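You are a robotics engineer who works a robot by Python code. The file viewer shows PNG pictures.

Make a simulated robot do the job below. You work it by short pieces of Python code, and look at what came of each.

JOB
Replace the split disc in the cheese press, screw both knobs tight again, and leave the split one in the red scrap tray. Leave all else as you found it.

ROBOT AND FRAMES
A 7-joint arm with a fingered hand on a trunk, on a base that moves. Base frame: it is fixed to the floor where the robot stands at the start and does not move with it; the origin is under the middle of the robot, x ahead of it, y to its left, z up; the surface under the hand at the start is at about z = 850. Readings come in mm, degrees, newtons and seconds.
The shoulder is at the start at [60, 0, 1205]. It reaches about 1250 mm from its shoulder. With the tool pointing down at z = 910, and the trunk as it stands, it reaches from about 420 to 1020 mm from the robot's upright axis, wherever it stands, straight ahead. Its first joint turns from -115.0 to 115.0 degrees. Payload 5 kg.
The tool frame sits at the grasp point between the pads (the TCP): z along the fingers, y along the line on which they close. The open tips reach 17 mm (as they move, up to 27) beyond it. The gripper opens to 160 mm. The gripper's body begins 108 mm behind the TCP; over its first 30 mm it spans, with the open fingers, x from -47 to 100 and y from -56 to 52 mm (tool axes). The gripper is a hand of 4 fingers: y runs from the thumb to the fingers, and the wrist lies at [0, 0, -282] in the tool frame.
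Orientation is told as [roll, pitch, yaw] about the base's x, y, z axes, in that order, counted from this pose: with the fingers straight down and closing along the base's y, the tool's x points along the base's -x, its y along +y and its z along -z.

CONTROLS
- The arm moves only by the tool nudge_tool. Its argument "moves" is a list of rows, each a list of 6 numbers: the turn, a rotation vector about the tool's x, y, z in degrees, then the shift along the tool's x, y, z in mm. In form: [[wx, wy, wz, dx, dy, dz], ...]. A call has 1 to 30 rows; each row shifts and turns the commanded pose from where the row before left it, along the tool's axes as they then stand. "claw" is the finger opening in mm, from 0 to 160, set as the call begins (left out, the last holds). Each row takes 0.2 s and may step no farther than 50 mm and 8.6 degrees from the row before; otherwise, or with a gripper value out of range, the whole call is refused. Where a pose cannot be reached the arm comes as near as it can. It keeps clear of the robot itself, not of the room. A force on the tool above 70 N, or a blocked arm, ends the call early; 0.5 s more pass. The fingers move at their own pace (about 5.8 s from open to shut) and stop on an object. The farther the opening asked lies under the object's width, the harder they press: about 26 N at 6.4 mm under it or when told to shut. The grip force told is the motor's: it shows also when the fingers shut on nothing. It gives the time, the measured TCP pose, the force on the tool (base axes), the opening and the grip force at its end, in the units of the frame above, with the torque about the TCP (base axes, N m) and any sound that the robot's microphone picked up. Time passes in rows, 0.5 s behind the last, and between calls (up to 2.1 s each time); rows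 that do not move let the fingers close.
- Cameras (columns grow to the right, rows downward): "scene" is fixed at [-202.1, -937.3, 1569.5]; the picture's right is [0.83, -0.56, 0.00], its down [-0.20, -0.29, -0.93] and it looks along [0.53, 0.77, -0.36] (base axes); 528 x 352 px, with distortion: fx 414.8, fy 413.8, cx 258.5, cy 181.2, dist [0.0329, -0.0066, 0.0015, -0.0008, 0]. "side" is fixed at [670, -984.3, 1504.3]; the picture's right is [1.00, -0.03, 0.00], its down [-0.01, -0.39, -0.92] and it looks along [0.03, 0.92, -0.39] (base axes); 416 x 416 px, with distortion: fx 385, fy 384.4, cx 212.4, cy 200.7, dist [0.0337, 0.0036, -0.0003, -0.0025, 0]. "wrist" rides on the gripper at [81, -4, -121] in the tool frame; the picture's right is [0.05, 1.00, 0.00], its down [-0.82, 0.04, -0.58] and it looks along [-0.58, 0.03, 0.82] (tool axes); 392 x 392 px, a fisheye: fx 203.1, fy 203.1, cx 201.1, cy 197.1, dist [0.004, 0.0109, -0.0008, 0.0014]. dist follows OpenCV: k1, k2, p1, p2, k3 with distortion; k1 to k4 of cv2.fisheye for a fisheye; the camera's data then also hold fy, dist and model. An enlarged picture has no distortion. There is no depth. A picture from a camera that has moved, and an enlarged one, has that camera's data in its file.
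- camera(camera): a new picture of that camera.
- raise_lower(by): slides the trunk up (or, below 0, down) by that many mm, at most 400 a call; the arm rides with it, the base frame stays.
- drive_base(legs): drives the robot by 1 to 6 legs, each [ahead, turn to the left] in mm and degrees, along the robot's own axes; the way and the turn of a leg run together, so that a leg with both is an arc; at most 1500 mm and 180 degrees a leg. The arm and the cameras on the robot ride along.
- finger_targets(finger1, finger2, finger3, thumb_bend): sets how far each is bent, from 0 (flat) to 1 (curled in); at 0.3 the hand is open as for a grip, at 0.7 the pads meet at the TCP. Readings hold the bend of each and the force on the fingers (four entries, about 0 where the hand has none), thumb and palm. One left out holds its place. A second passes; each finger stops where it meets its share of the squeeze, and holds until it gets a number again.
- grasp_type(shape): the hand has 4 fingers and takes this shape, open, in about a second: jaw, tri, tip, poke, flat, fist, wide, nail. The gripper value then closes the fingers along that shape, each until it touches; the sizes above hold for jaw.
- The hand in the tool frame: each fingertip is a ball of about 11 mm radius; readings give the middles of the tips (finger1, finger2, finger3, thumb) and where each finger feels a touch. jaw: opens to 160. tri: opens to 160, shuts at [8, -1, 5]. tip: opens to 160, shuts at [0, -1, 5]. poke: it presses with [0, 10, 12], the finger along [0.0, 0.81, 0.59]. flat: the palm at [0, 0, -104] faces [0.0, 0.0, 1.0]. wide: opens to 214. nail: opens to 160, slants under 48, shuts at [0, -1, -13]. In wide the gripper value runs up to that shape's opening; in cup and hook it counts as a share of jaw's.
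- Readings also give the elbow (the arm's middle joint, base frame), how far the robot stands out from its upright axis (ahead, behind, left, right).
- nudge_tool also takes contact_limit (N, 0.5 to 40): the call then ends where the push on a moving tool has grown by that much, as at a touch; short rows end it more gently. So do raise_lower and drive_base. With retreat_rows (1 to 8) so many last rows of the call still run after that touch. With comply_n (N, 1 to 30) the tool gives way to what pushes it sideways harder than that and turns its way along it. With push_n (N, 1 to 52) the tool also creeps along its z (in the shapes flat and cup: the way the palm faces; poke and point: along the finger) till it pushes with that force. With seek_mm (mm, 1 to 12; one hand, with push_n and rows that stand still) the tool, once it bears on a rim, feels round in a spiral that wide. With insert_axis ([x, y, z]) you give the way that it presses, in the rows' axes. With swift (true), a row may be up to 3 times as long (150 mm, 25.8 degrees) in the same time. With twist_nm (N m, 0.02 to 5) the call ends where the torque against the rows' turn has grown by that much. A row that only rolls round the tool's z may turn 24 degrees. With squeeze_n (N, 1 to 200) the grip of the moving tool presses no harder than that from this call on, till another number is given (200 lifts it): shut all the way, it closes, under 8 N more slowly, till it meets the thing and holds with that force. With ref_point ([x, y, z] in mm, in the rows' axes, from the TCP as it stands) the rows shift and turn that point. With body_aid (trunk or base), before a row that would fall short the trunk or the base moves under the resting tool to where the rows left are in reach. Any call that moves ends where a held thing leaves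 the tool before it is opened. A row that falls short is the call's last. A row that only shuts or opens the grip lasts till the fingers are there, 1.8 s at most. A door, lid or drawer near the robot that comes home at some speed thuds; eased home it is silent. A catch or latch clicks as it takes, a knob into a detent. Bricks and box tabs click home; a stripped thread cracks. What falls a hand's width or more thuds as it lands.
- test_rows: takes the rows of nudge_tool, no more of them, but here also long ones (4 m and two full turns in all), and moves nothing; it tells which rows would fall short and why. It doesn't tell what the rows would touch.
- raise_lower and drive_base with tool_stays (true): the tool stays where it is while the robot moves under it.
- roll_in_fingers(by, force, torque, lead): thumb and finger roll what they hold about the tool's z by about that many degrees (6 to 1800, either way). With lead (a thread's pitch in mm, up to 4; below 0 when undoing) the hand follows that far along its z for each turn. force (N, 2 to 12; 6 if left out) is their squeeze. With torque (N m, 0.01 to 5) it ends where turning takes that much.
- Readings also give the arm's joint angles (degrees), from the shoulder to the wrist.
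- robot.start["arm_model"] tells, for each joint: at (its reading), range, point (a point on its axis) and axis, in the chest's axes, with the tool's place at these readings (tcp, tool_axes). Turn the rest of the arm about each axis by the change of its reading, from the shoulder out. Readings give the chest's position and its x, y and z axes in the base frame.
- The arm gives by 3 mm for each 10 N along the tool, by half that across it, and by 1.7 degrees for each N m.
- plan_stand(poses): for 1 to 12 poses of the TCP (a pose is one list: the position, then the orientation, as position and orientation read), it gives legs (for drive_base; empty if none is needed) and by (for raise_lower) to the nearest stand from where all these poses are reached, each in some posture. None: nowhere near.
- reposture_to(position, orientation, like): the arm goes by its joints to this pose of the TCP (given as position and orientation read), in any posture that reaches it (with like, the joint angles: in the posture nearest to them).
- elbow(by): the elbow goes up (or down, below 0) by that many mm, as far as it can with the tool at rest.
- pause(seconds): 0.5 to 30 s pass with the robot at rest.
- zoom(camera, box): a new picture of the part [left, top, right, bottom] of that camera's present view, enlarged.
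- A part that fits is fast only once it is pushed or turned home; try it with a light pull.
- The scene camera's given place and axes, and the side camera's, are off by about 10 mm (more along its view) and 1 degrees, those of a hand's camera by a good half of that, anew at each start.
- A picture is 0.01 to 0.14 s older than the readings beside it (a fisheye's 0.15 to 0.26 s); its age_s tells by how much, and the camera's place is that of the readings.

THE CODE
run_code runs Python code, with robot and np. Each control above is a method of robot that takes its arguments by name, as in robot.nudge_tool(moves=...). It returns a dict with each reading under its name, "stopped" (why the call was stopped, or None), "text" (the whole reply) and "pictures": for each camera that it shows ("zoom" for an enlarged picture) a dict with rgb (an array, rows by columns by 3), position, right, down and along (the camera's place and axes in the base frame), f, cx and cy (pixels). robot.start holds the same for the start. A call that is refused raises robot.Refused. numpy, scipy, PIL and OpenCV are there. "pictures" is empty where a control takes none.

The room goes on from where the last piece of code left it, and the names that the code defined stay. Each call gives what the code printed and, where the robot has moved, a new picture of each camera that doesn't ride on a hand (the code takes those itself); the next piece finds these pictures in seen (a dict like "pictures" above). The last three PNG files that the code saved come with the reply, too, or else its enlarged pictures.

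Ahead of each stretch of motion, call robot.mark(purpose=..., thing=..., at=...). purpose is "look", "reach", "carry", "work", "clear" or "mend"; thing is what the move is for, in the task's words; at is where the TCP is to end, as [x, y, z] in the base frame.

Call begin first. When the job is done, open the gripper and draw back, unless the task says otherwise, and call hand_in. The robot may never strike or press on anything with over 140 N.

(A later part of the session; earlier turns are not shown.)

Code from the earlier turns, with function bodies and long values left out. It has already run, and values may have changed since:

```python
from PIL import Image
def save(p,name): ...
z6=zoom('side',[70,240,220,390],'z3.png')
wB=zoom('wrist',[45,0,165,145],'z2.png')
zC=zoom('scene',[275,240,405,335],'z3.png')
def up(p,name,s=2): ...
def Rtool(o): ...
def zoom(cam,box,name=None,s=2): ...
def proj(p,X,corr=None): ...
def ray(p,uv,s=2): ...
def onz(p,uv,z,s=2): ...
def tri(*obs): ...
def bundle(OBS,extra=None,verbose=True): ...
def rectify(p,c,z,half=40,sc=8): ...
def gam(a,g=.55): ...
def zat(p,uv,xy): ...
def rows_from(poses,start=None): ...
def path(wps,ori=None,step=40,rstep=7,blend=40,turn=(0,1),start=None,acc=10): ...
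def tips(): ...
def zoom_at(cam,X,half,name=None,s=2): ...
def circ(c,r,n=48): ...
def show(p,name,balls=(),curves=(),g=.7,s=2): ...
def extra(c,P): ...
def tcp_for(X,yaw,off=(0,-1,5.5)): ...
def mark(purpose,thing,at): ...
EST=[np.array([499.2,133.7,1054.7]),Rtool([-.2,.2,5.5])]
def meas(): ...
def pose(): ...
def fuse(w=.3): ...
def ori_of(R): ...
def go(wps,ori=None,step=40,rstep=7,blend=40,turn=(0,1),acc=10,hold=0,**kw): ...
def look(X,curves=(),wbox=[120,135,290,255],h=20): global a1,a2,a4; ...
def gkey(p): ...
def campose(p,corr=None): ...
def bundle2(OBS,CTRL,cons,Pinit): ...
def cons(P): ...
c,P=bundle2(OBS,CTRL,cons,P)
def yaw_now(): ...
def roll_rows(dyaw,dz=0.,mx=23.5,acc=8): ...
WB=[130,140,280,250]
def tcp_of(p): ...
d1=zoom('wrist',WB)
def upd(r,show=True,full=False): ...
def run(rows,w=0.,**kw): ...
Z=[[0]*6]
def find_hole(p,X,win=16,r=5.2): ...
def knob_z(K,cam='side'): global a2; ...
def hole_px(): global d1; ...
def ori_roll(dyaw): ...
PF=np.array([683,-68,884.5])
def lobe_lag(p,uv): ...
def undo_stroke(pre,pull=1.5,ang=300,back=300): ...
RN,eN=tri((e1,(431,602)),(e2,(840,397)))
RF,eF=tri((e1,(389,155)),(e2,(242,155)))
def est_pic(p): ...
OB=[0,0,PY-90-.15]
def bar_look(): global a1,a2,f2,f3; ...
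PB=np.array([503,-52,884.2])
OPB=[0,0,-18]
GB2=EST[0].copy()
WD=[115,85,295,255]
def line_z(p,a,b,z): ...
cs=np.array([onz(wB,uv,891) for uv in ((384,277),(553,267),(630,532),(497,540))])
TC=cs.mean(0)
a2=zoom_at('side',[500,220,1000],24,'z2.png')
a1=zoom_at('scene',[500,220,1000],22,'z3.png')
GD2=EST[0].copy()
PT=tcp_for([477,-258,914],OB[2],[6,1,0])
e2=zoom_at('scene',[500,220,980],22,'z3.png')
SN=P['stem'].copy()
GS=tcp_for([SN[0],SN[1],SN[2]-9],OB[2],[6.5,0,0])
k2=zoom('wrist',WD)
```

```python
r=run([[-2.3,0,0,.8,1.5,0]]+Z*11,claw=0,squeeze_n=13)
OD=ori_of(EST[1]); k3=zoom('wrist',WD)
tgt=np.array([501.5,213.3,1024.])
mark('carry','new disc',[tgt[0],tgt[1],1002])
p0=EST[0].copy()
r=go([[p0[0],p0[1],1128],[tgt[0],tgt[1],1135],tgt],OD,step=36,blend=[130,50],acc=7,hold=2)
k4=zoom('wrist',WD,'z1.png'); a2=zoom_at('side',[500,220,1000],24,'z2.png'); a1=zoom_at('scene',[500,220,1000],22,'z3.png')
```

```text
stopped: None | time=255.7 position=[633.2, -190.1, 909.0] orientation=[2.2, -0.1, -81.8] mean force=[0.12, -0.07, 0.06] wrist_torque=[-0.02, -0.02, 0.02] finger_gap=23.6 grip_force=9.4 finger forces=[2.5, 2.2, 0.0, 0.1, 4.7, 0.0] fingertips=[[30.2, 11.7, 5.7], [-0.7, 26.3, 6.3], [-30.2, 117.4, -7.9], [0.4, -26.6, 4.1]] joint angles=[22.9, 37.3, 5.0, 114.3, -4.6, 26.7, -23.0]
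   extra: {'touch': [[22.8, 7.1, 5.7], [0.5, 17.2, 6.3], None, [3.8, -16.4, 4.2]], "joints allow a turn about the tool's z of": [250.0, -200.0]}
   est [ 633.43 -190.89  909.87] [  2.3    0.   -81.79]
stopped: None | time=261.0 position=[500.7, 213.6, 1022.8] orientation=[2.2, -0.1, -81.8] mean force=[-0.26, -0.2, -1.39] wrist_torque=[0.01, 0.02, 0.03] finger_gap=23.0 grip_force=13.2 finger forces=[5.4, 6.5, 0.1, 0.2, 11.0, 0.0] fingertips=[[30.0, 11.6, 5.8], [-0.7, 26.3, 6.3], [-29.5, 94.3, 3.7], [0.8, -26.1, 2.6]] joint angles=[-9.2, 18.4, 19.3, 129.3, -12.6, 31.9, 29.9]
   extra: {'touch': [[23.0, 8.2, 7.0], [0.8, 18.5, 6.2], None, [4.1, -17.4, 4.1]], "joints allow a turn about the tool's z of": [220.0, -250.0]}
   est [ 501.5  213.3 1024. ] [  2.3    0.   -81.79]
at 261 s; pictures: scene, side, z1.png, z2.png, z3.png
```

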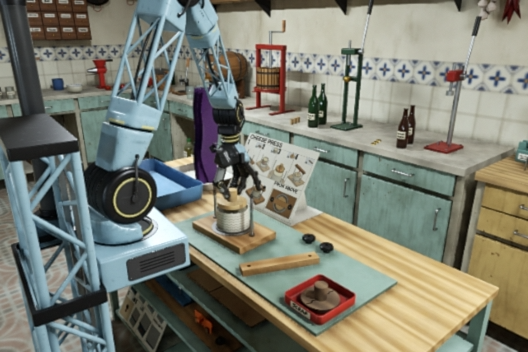

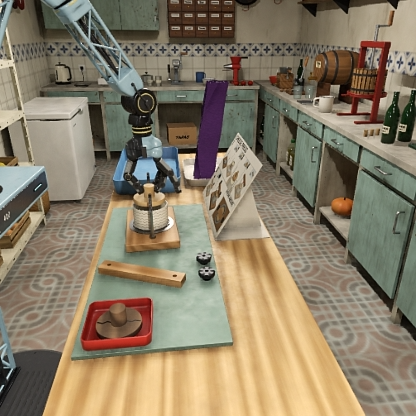

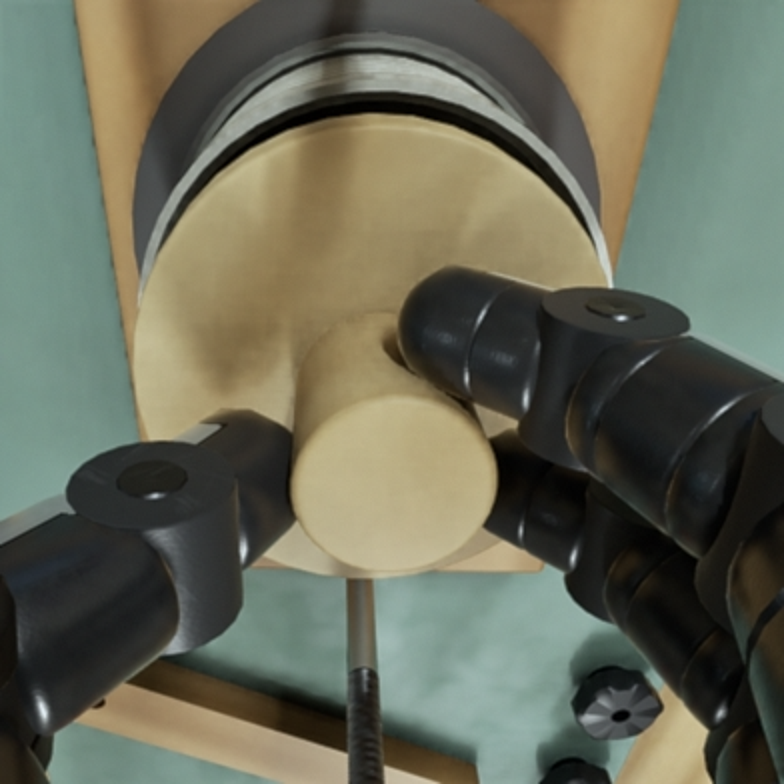

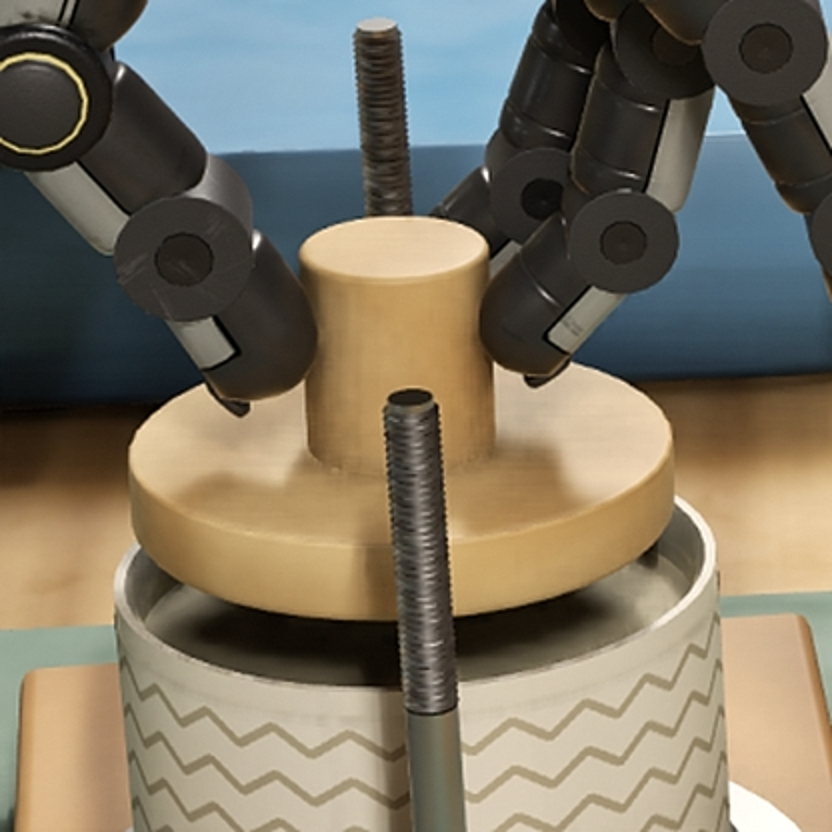

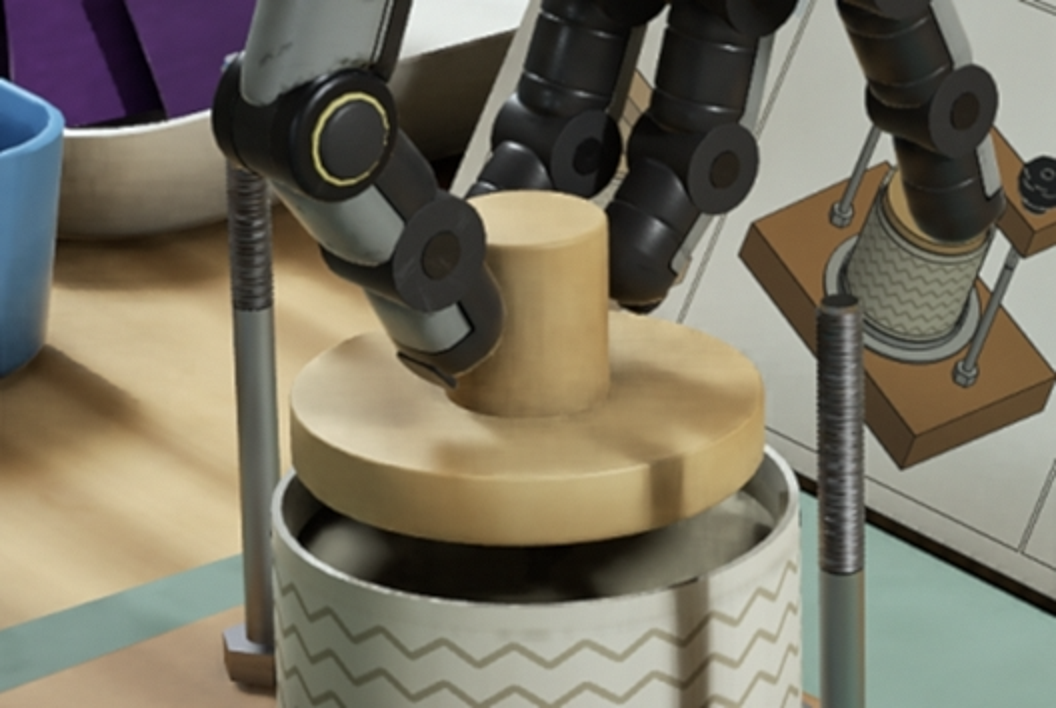

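```python
p0,R=pose(); off=np.array([2.2,.4,0])
rows=rows_from([(p0+off+[0,0,-d],R) for d in (4,9,14,18,20,21.2,22.2,23.2,24.2,25.2,26.2)])
r=run(rows,contact_limit=3)
EST[0]=np.array([502.3,213.6,EST[0][2]+1]); EST[1]=R
k4=zoom('wrist',WD,'z1.png'); a2=zoom_at('side',[500,220,990],24,'z2.png'); a1=zoom_at('scene',[500,220,990],22,'z3.png')
```

```text
stopped: stopped in row 10: the force on the tool changed by as much as was asked; the commanded pose now lies on the row's line, as far along as the tool got | time=263.6 position=[502.8, 215.2, 1001.1] orientation=[2.2, 0.1, -81.8] wrist_torque=[0.0, -0.05, 0.02] finger_gap=22.9 grip_force=13.0 finger forces=[5.8, 8.1, 0.1, 0.1, 12.0, 0.0] fingertips=[[30.0, 11.6, 5.8], [-0.1, 25.3, 6.6], [-29.5, 94.3, 3.7], [-0.6, -25.5, 4.1]] joint angles=[-10.4, 20.8, 17.9, 129.6, -14.3, 29.1, 31.4] contact_force=[-1.0, 0.5, -0.2]
   extra: {'touch': [[22.9, 7.8, 5.7], [1.6, 17.9, 4.9], None, [4.7, -17.0, 3.8]], "joints allow a turn about the tool's z of": [220.0, -250.0], 'stopped in row 10': "the force on the tool changed by as much as was asked; the commanded pose now lies on the row's line, as far along as the tool got"}
   est [ 502.8  215.2 1001.1] [  2.2   0.1 -81.8]
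at 264 s; pictures: scene, side, z1.png, z2.png, z3.png
```

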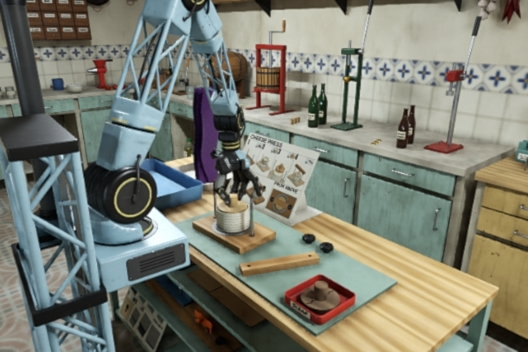

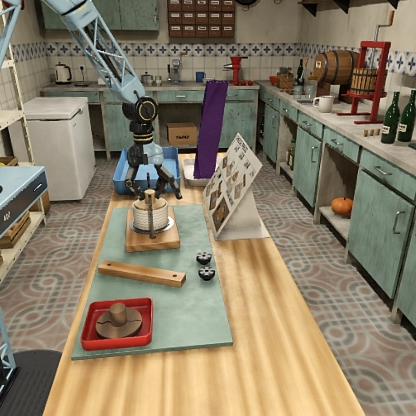

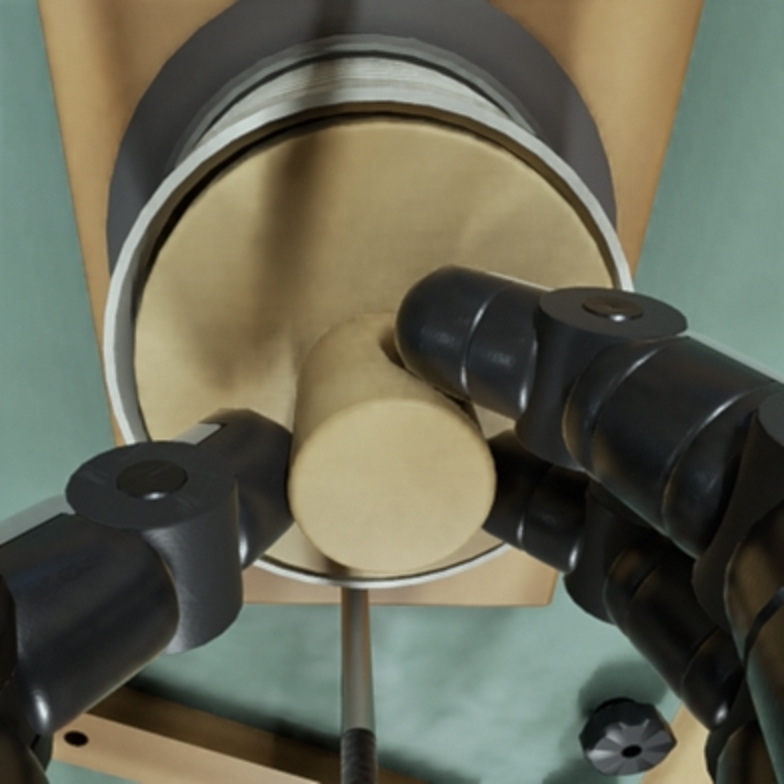

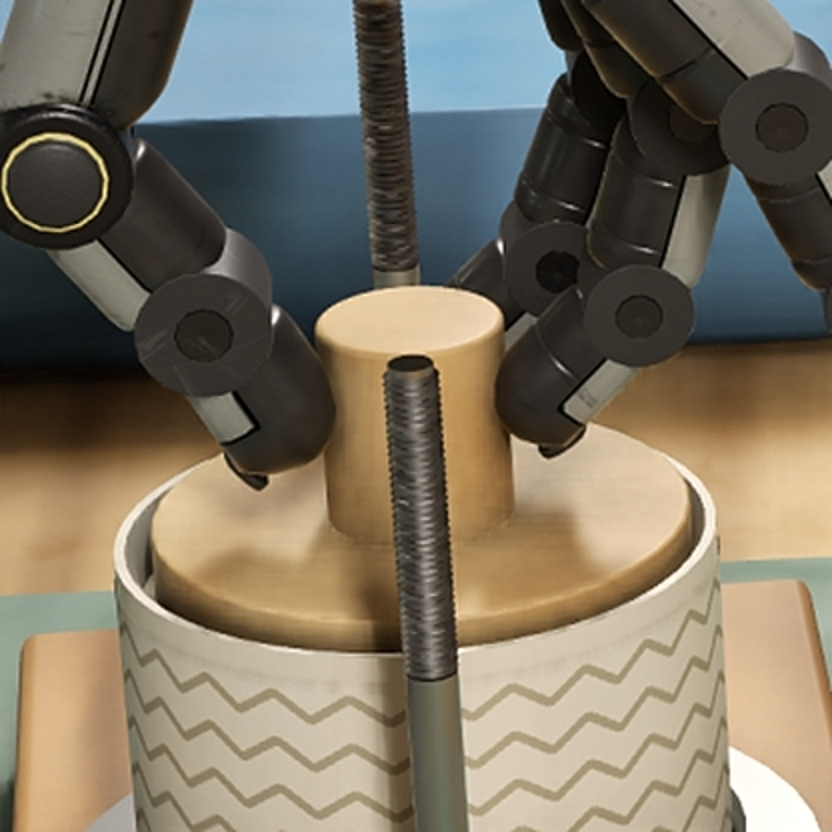

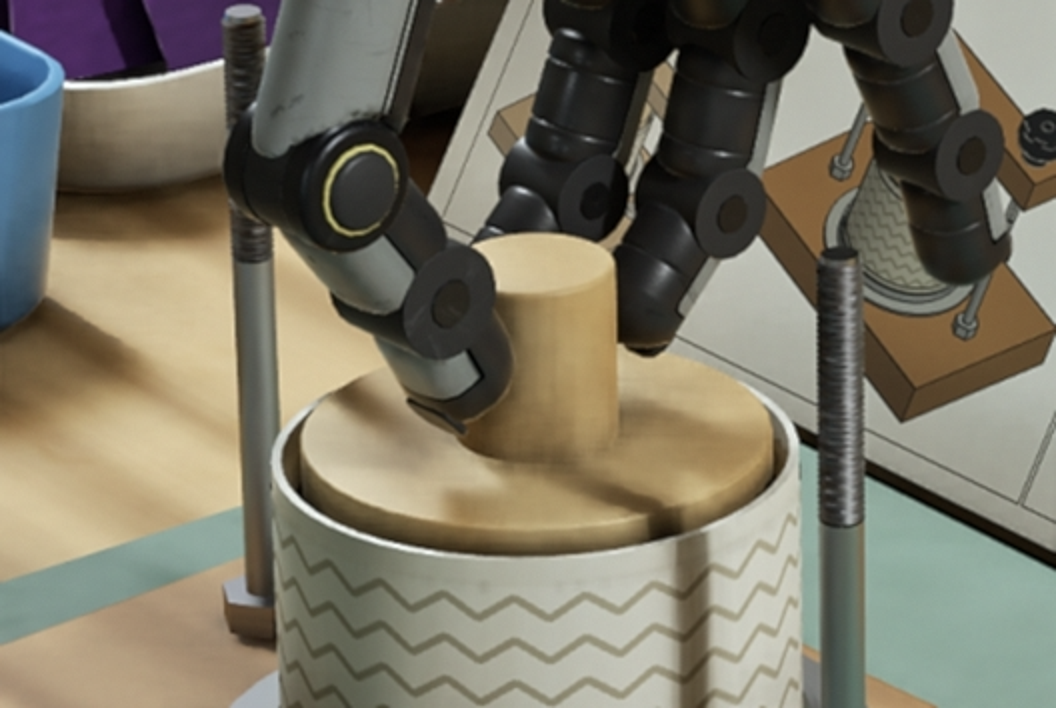

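```python
mark('clear','new disc',[502,214,1100])
run(Z*8,claw=60,show=False)
p0=EST[0].copy()
mark('reach','bar',PB)
r=go([[p0[0],p0[1],1112],[PB[0],PB[1],1112],[PB[0],PB[1],930]],OPB,step=38,blend=[40,90],turn=(.2,.85),acc=8)
r=upd(robot.grasp_type(shape='jaw'))
f1=zoom('wrist',[80,10,330,260]); q=est_pic(f1); ax=EST[1][:,0]
show(q,'z1.png',(),[circ([*(PB+100*ax)[:2],884.7],6,16),circ([*(PB-100*ax)[:2],884.7],6,16)],g=1)
a1=zoom_at('scene',[500,220,990],22,'z3.png')
for s in (1,-1):
    X=np.array([*(PB+s*100*ax)[:2],884.7]); p=est_pic(zoom_at('wrist',X,20)); uv,qq=find_hole(p,X,40,6); Y=onz(p,uv,884.7); print(s,qq,EST[1].T@(Y-EST[0]))
```

```text
stopped: None | time=270.5 position=[502.0, -51.1, 928.8] orientation=[0.0, 0.1, -17.9] wrist_torque=[0.02, -0.05, 0.01] finger_gap=60.3 grip_force=0.1 finger forces=[0.1, 0.0, 0.0, 0.0, 0.0, 0.0] fingertips=[[29.6, 40.4, 6.9], [-0.2, 41.4, 5.7], [-30.2, 124.2, -15.3], [-0.2, -43.2, 3.6]] joint angles=[15.8, 26.4, 10.2, 135.3, -13.7, 19.3, -65.7] contact_force=[-0.1, 0.9, 0.1]
   extra: {"joints allow a turn about the tool's z of": [320.0, -160.0]}
   est [502.99 -52.   930.  ] [ -0.   0. -18.]
stopped: None | time=271.4 position=[501.8, -51.3, 929.2] orientation=[0.0, 0.1, -17.9] wrist_torque=[-0.01, 0.05, 0.01] finger_gap=159.1 grip_force=0.1 finger forces=[0.1, 0.1, 0.0, 0.1, 0.0, 0.0] fingertips=[[29.4, 88.3, 6.8], [0.1, 86.9, 6.9], [-30.1, 91.0, 6.7], [-0.6, -89.4, 5.5]] joint angles=[15.8, 26.3, 10.2, 135.3, -13.7, 19.3, -65.6] contact_force=[-0.3, 0.8, 0.8]
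1 1.581529974937439 [100.82  -1.53  45.31]
-1 1.2278748750686646 [-103.76   -1.69   45.29]
at 271 s; pictures: scene, side, z1.png, z3.png
```

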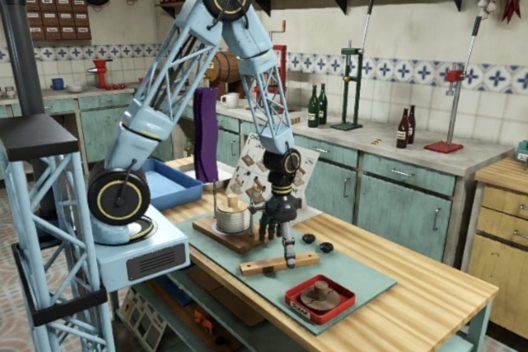

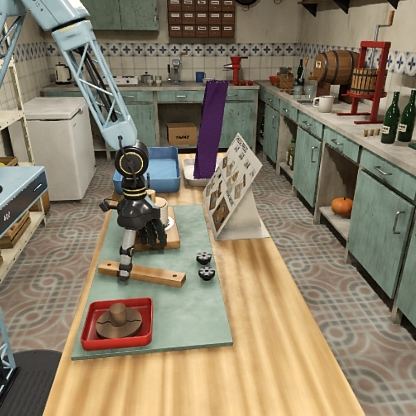

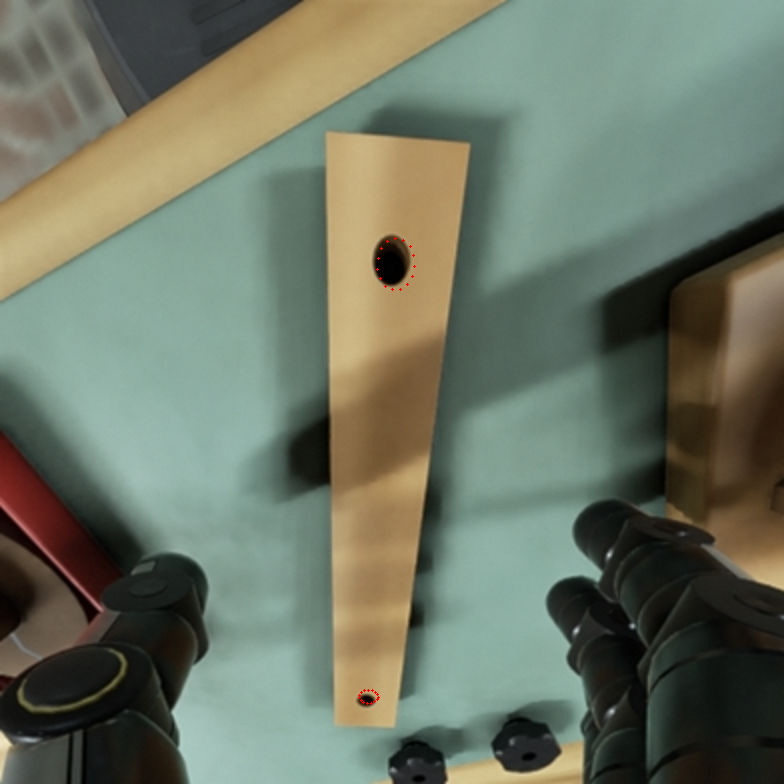

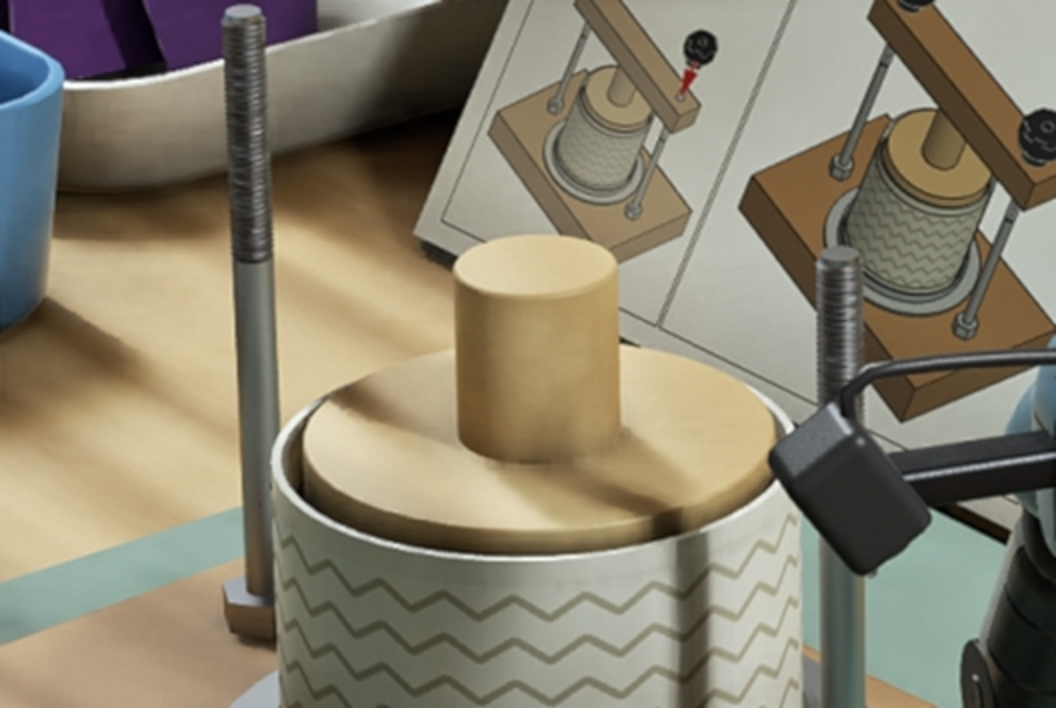

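```python
g=PB+EST[1]@np.array([0,-.6,0]); g[2]=885.6
r=go([g],OPB,step=2.5,acc=1.5,hold=0,claw=46,show=False)
r=run(Z*5,claw=30,squeeze_n=20)
mark('carry','bar',GB2)
p0=EST[0].copy()
r=go([[p0[0],p0[1],1100],[GB2[0],GB2[1],1104],[GB2[0],GB2[1],1075]],OB,step=32,rstep=7,blend=[100,24],turn=(.3,.92),acc=6,hold=2)
bar_look()
a2=zoom_at('side',[500,220,1050],24,'z2.png'); a1=zoom_at('scene',[500,220,1040],24,'z3.png')
```

```text
stopped: None | time=277.5 position=[505.2, -50.7, 884.3] orientation=[0.0, 0.1, -17.9] mean force=[-0.16, -0.4, -0.02] wrist_torque=[-0.01, -0.01, -0.02] finger_gap=36.7 grip_force=19.7 finger forces=[6.1, 5.4, 6.1, 0.0, 17.9, 0.1] fingertips=[[29.5, 27.9, 5.7], [0.4, 28.7, 6.1], [-30.2, 28.3, 6.2], [-0.4, -29.7, 3.0]] joint angles=[12.8, 32.1, 7.0, 135.0, -15.7, 13.8, -63.5]
   extra: {'touch': [[29.8, 20.7, 6.4], [0.0, 20.6, 5.5], [-29.8, 19.8, 5.1], [0.2, -19.4, 3.7]], "joints allow a turn about the tool's z of": [320.0, -160.0]}
   est [502.82 -52.57 885.61] [ -0.   0. -18.]
stopped: None | time=282.2 position=[502.8, 219.7, 1075.1] orientation=[0.2, 0.2, -81.6] mean force=[-0.28, -0.04, -1.99] wrist_torque=[0.0, -0.02, 0.03] finger_gap=36.4 grip_force=19.8 finger forces=[5.9, 5.3, 5.9, 0.0, 17.1, 0.0] fingertips=[[30.0, 27.1, 6.2], [0.4, 28.7, 6.1], [-30.2, 28.3, 6.2], [-0.3, -30.2, 3.7]] joint angles=[-8.9, 14.4, 19.4, 125.8, -7.0, 40.6, 24.6]
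   extra: {'touch': [[30.4, 19.5, 5.7], [-0.4, 18.8, 6.1], [-29.9, 20.6, 5.5], [-0.1, -20.9, 4.3]], "joints allow a turn about the tool's z of": [160.0, -250.0]}
   est [ 501.41  218.97 1075.  ] [ -0.     0.   -81.79]
at 282 s; pictures: scene, side, z1.png, z2.png, z3.png
```

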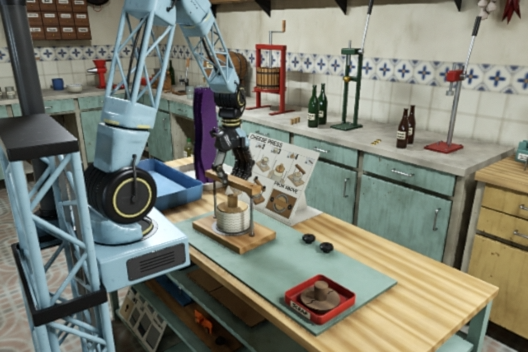

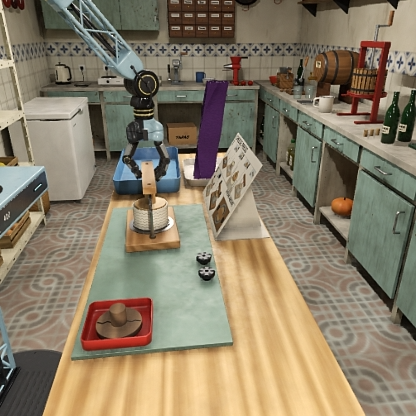

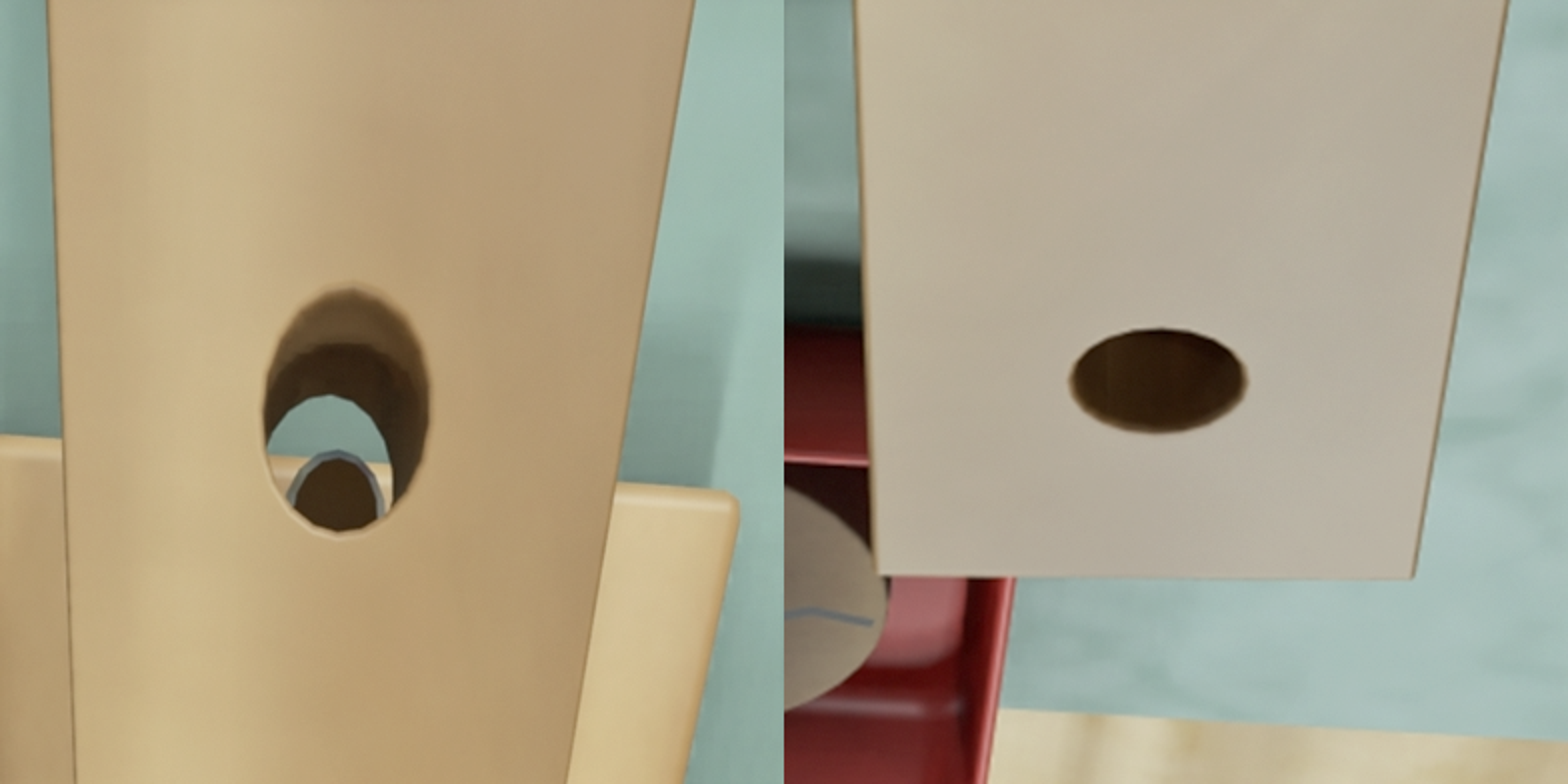

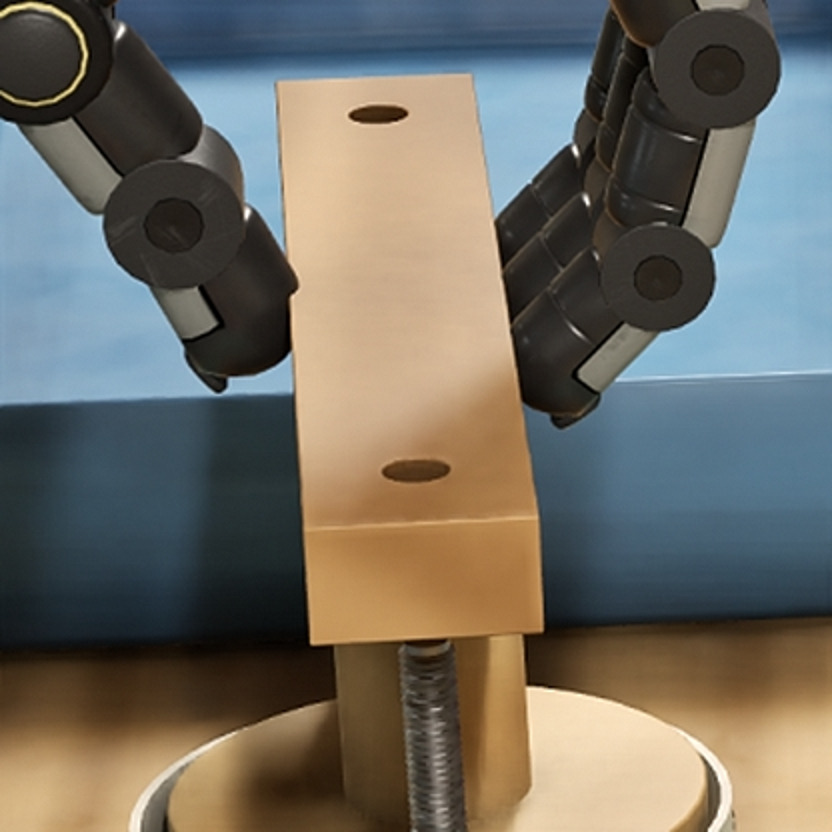

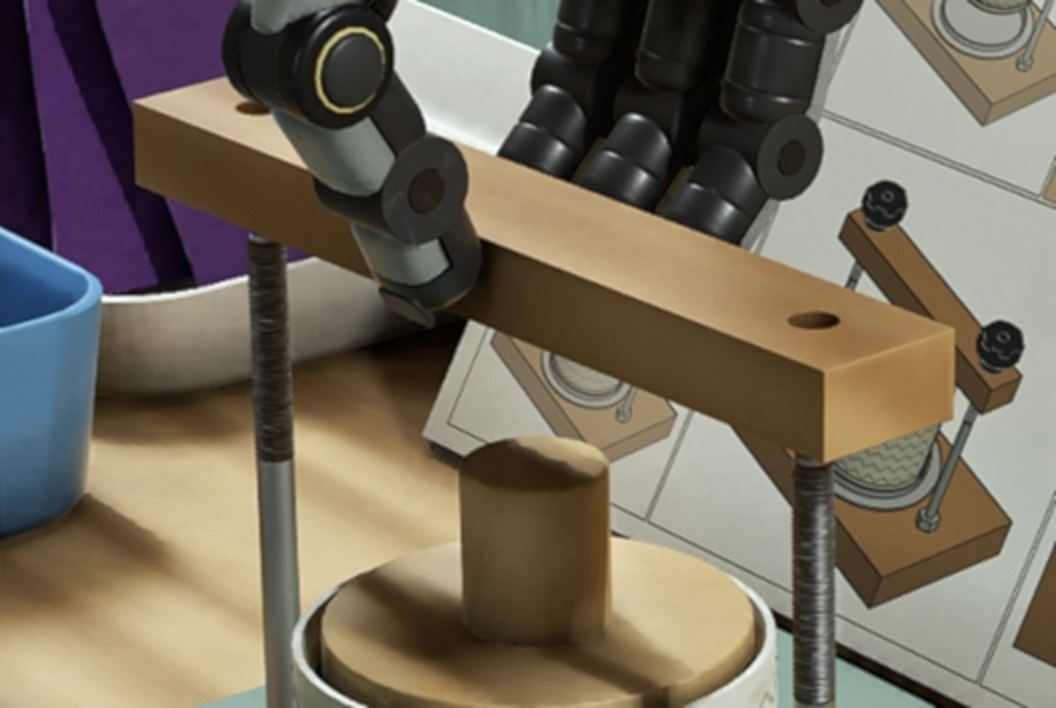

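```python
print(tri((a1,(814,320)),(a2,(416,470))),tri((a1,(256,106)),(a2,(378,114))),RN,RF)
p0,R=pose(); R=Rtool([0,0,OB[2]-.22]); off=np.array([.35,-.3,0])
rows=rows_from([(p0+off+[0,0,-d],R) for d in (4,7,9,11,13,16,20,25,30,35,39,41,42,43,44,45,46,47)])
r=run(rows,contact_limit=4)
EST[0]=np.array([500.8,219.,EST[0][2]+.7]); EST[1]=R
bar_look()
a2=zoom_at('side',[500,220,1030],22,'z2.png'); a1=zoom_at('scene',[500,220,1025],22,'z3.png')
```

```text
(array([ 514.95,  119.29, 1076.38]), [0.02, 0.02]) (array([ 484.85,  318.9 , 1076.49]), [0.24, 0.24]) [ 514.88  119.82 1044.05] [ 485.7   318.38 1043.85]
stopped: stopped in row 16: the force on the tool changed by as much as was asked; the commanded pose now lies on the row's line, as far along as the tool got | time=286.0 position=[501.6, 220.8, 1032.3] orientation=[0.2, 0.2, -81.6] wrist_torque=[-0.01, 0.01, 0.01] finger_gap=36.4 grip_force=19.7 finger forces=[5.9, 5.5, 6.2, 0.1, 17.6, 0.1] fingertips=[[30.0, 27.1, 6.2], [0.4, 28.7, 6.1], [-30.2, 28.3, 6.2], [-0.3, -30.2, 3.7]] joint angles=[-10.4, 18.4, 18.1, 127.3, -9.4, 35.3, 27.0] contact_force=[0.3, -0.5, -1.8]
   extra: {'touch': [[30.3, 18.5, 5.7], [0.0, 19.2, 5.9], [-30.0, 18.7, 5.7], [0.1, -20.8, 4.2]], "joints allow a turn about the tool's z of": [210.0, -250.0], 'stopped in row 16': "the force on the tool changed by as much as was asked; the commanded pose now lies on the row's line, as far along as the tool got"}
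   est [ 501.6  220.8 1032.3] [  0.2   0.2 -81.6]
at 286 s; pictures: scene, side, z1.png, z2.png, z3.png
```

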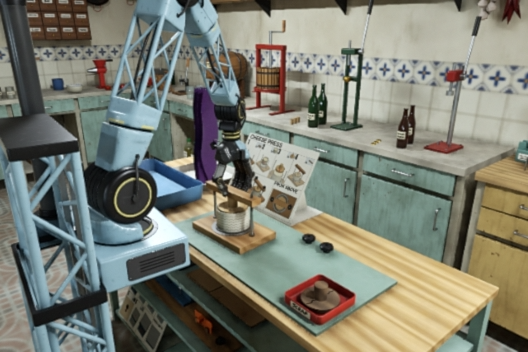

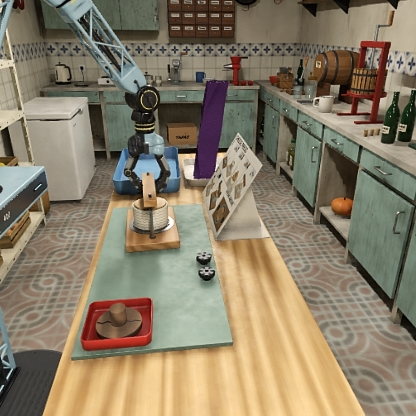

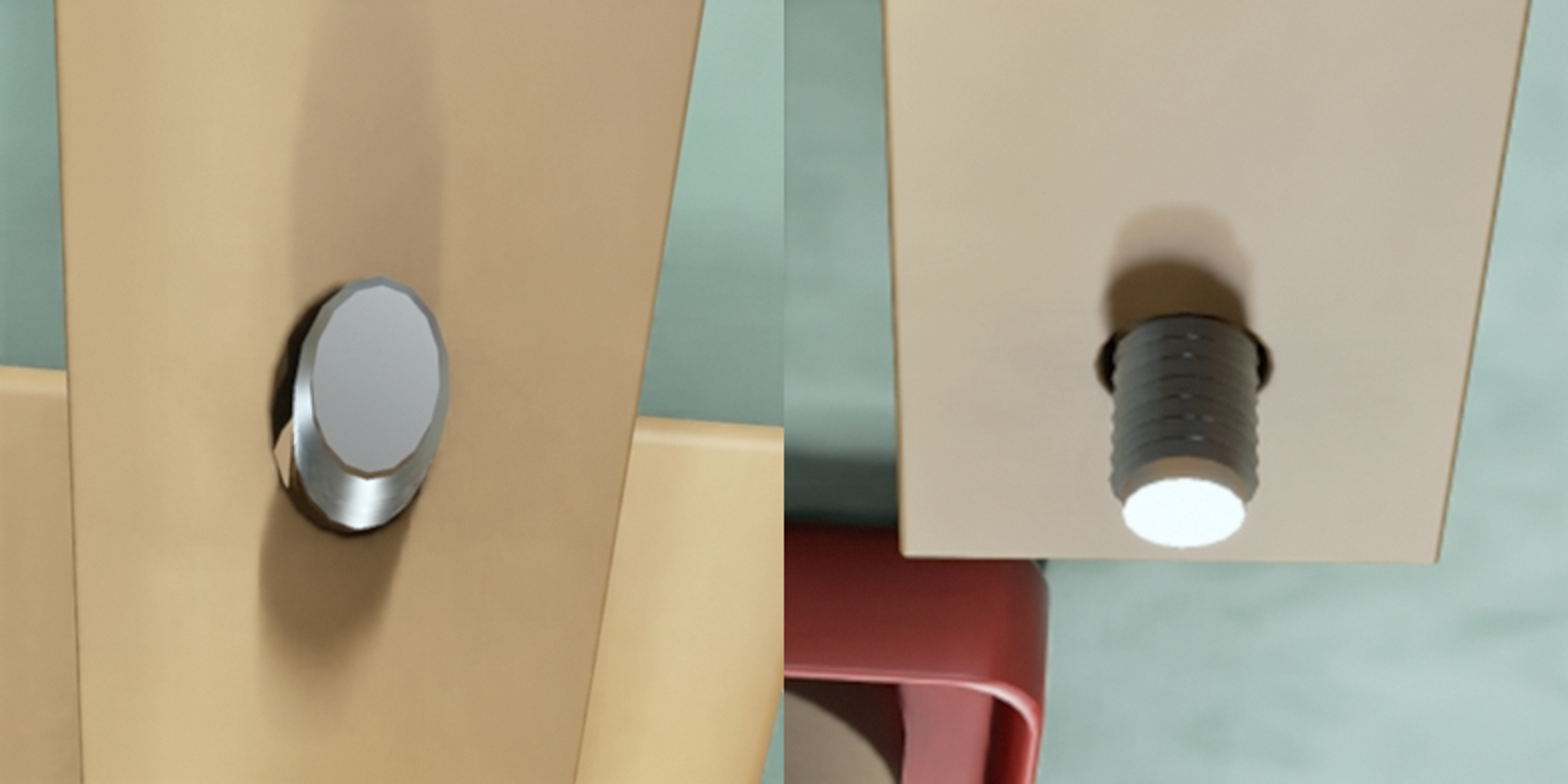

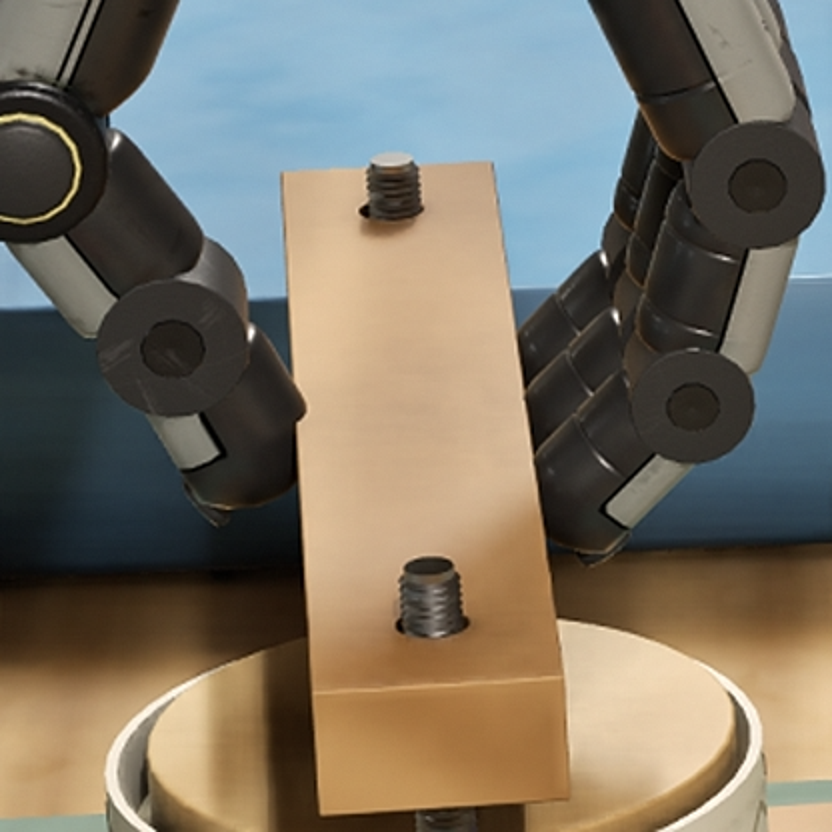

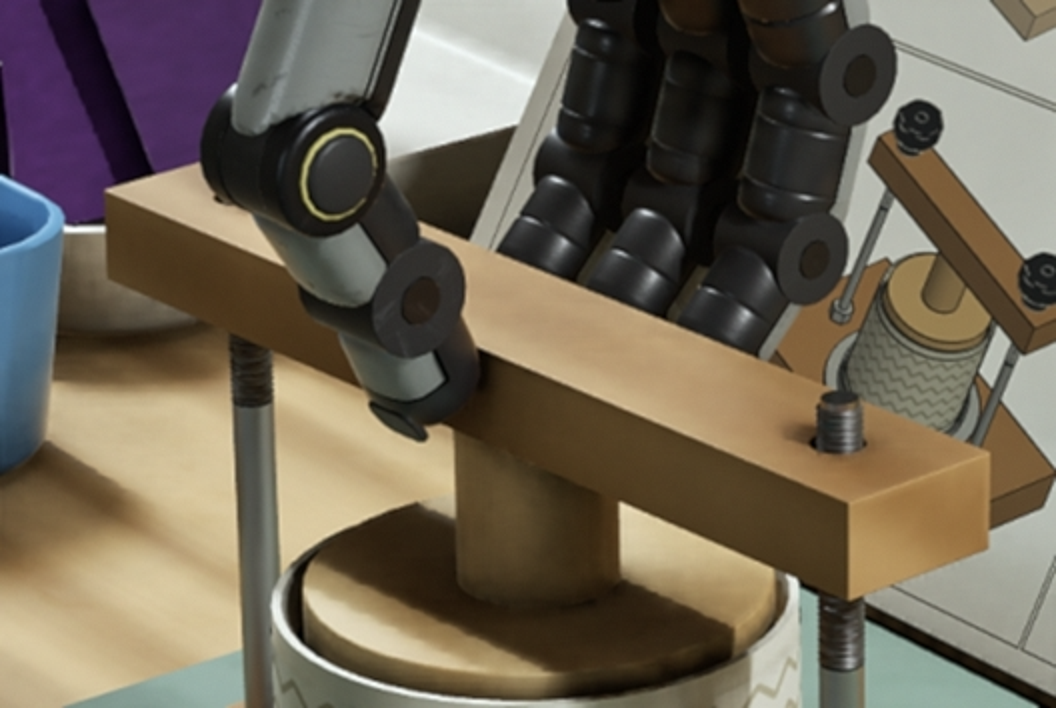

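```python
mark('clear','bar',[501,219,1100])
r=upd(robot.grasp_type(shape='tip'))
p0=EST[0].copy()
mark('reach','far knob',PF)
r=go([[p0[0],p0[1],1105],[590,70,1105],[PF[0],PF[1],1030],PF+[0,0,12]],[0,0,56],step=30,rstep=8.4,blend=[45,70,80],turn=(.1,.9),acc=7,claw=62,hold=1)
def mat_knob(dz):
    global d1
    d1=zoom('wrist',WB); q=est_pic(d1); X=EST[0]+[0,0,dz]; uv,qq=find_hole(q,X,25); Y=onz(q,uv,X[2]); print(uv,qq,'offset',Y-EST[0]); return Y,q
Y,q=mat_knob(3-12); show(d1,'z1.png',g=.5); Image.fromarray(gam(rectify(q,Y,Y[2],32))).save('z2.png')
e1=zoom_at('side',[500,220,1035],20); e2=zoom_at('scene',[500,220,1025],22); show(e2,'z3.png',(),[circ(RN,4,12),circ(RF,4,12)])
```

```text
stopped: None | time=286.9 position=[501.6, 220.7, 1032.1] orientation=[0.2, 0.2, -81.6] wrist_torque=[-0.02, -0.04, -0.01] finger_gap=160.0 grip_force=0.0 finger forces=[0.0, 0.0, 0.0, 0.1, 0.0, 0.1] fingertips=[[30.1, 115.0, -6.8], [0.1, 89.0, 7.4], [-30.4, 120.3, -11.3], [-0.2, -86.7, 7.4]] joint angles=[-10.5, 18.4, 18.1, 127.3, -9.5, 35.2, 27.0] contact_force=[0.1, -0.2, 0.4]
stopped: None | time=292.1 position=[686.2, -65.5, 896.3] orientation=[0.1, 0.1, 56.2] wrist_torque=[0.03, -0.01, 0.04] finger_gap=62.4 grip_force=0.1 finger forces=[0.0, 0.1, 0.0, 0.1, 0.1, 0.0] fingertips=[[29.8, 123.8, -12.6], [-0.1, 41.1, 6.7], [-29.5, 125.6, -15.0], [0.2, -44.0, 3.5]] joint angles=[27.9, 44.6, 28.5, 108.7, -35.1, 35.7, -123.3] contact_force=[-1.0, -0.1, -1.0]
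   extra: {"joints allow a turn about the tool's z of": [360.0, -70.0]}
   est [682.99 -68.01 897.7 ] [ 0.    0.   55.99]
[377.84 302.01] 1.4016025066375732 offset [-1.7  -3.84 -9.  ]
at 292 s; pictures: scene, side, z1.png, z2.png, z3.png
```

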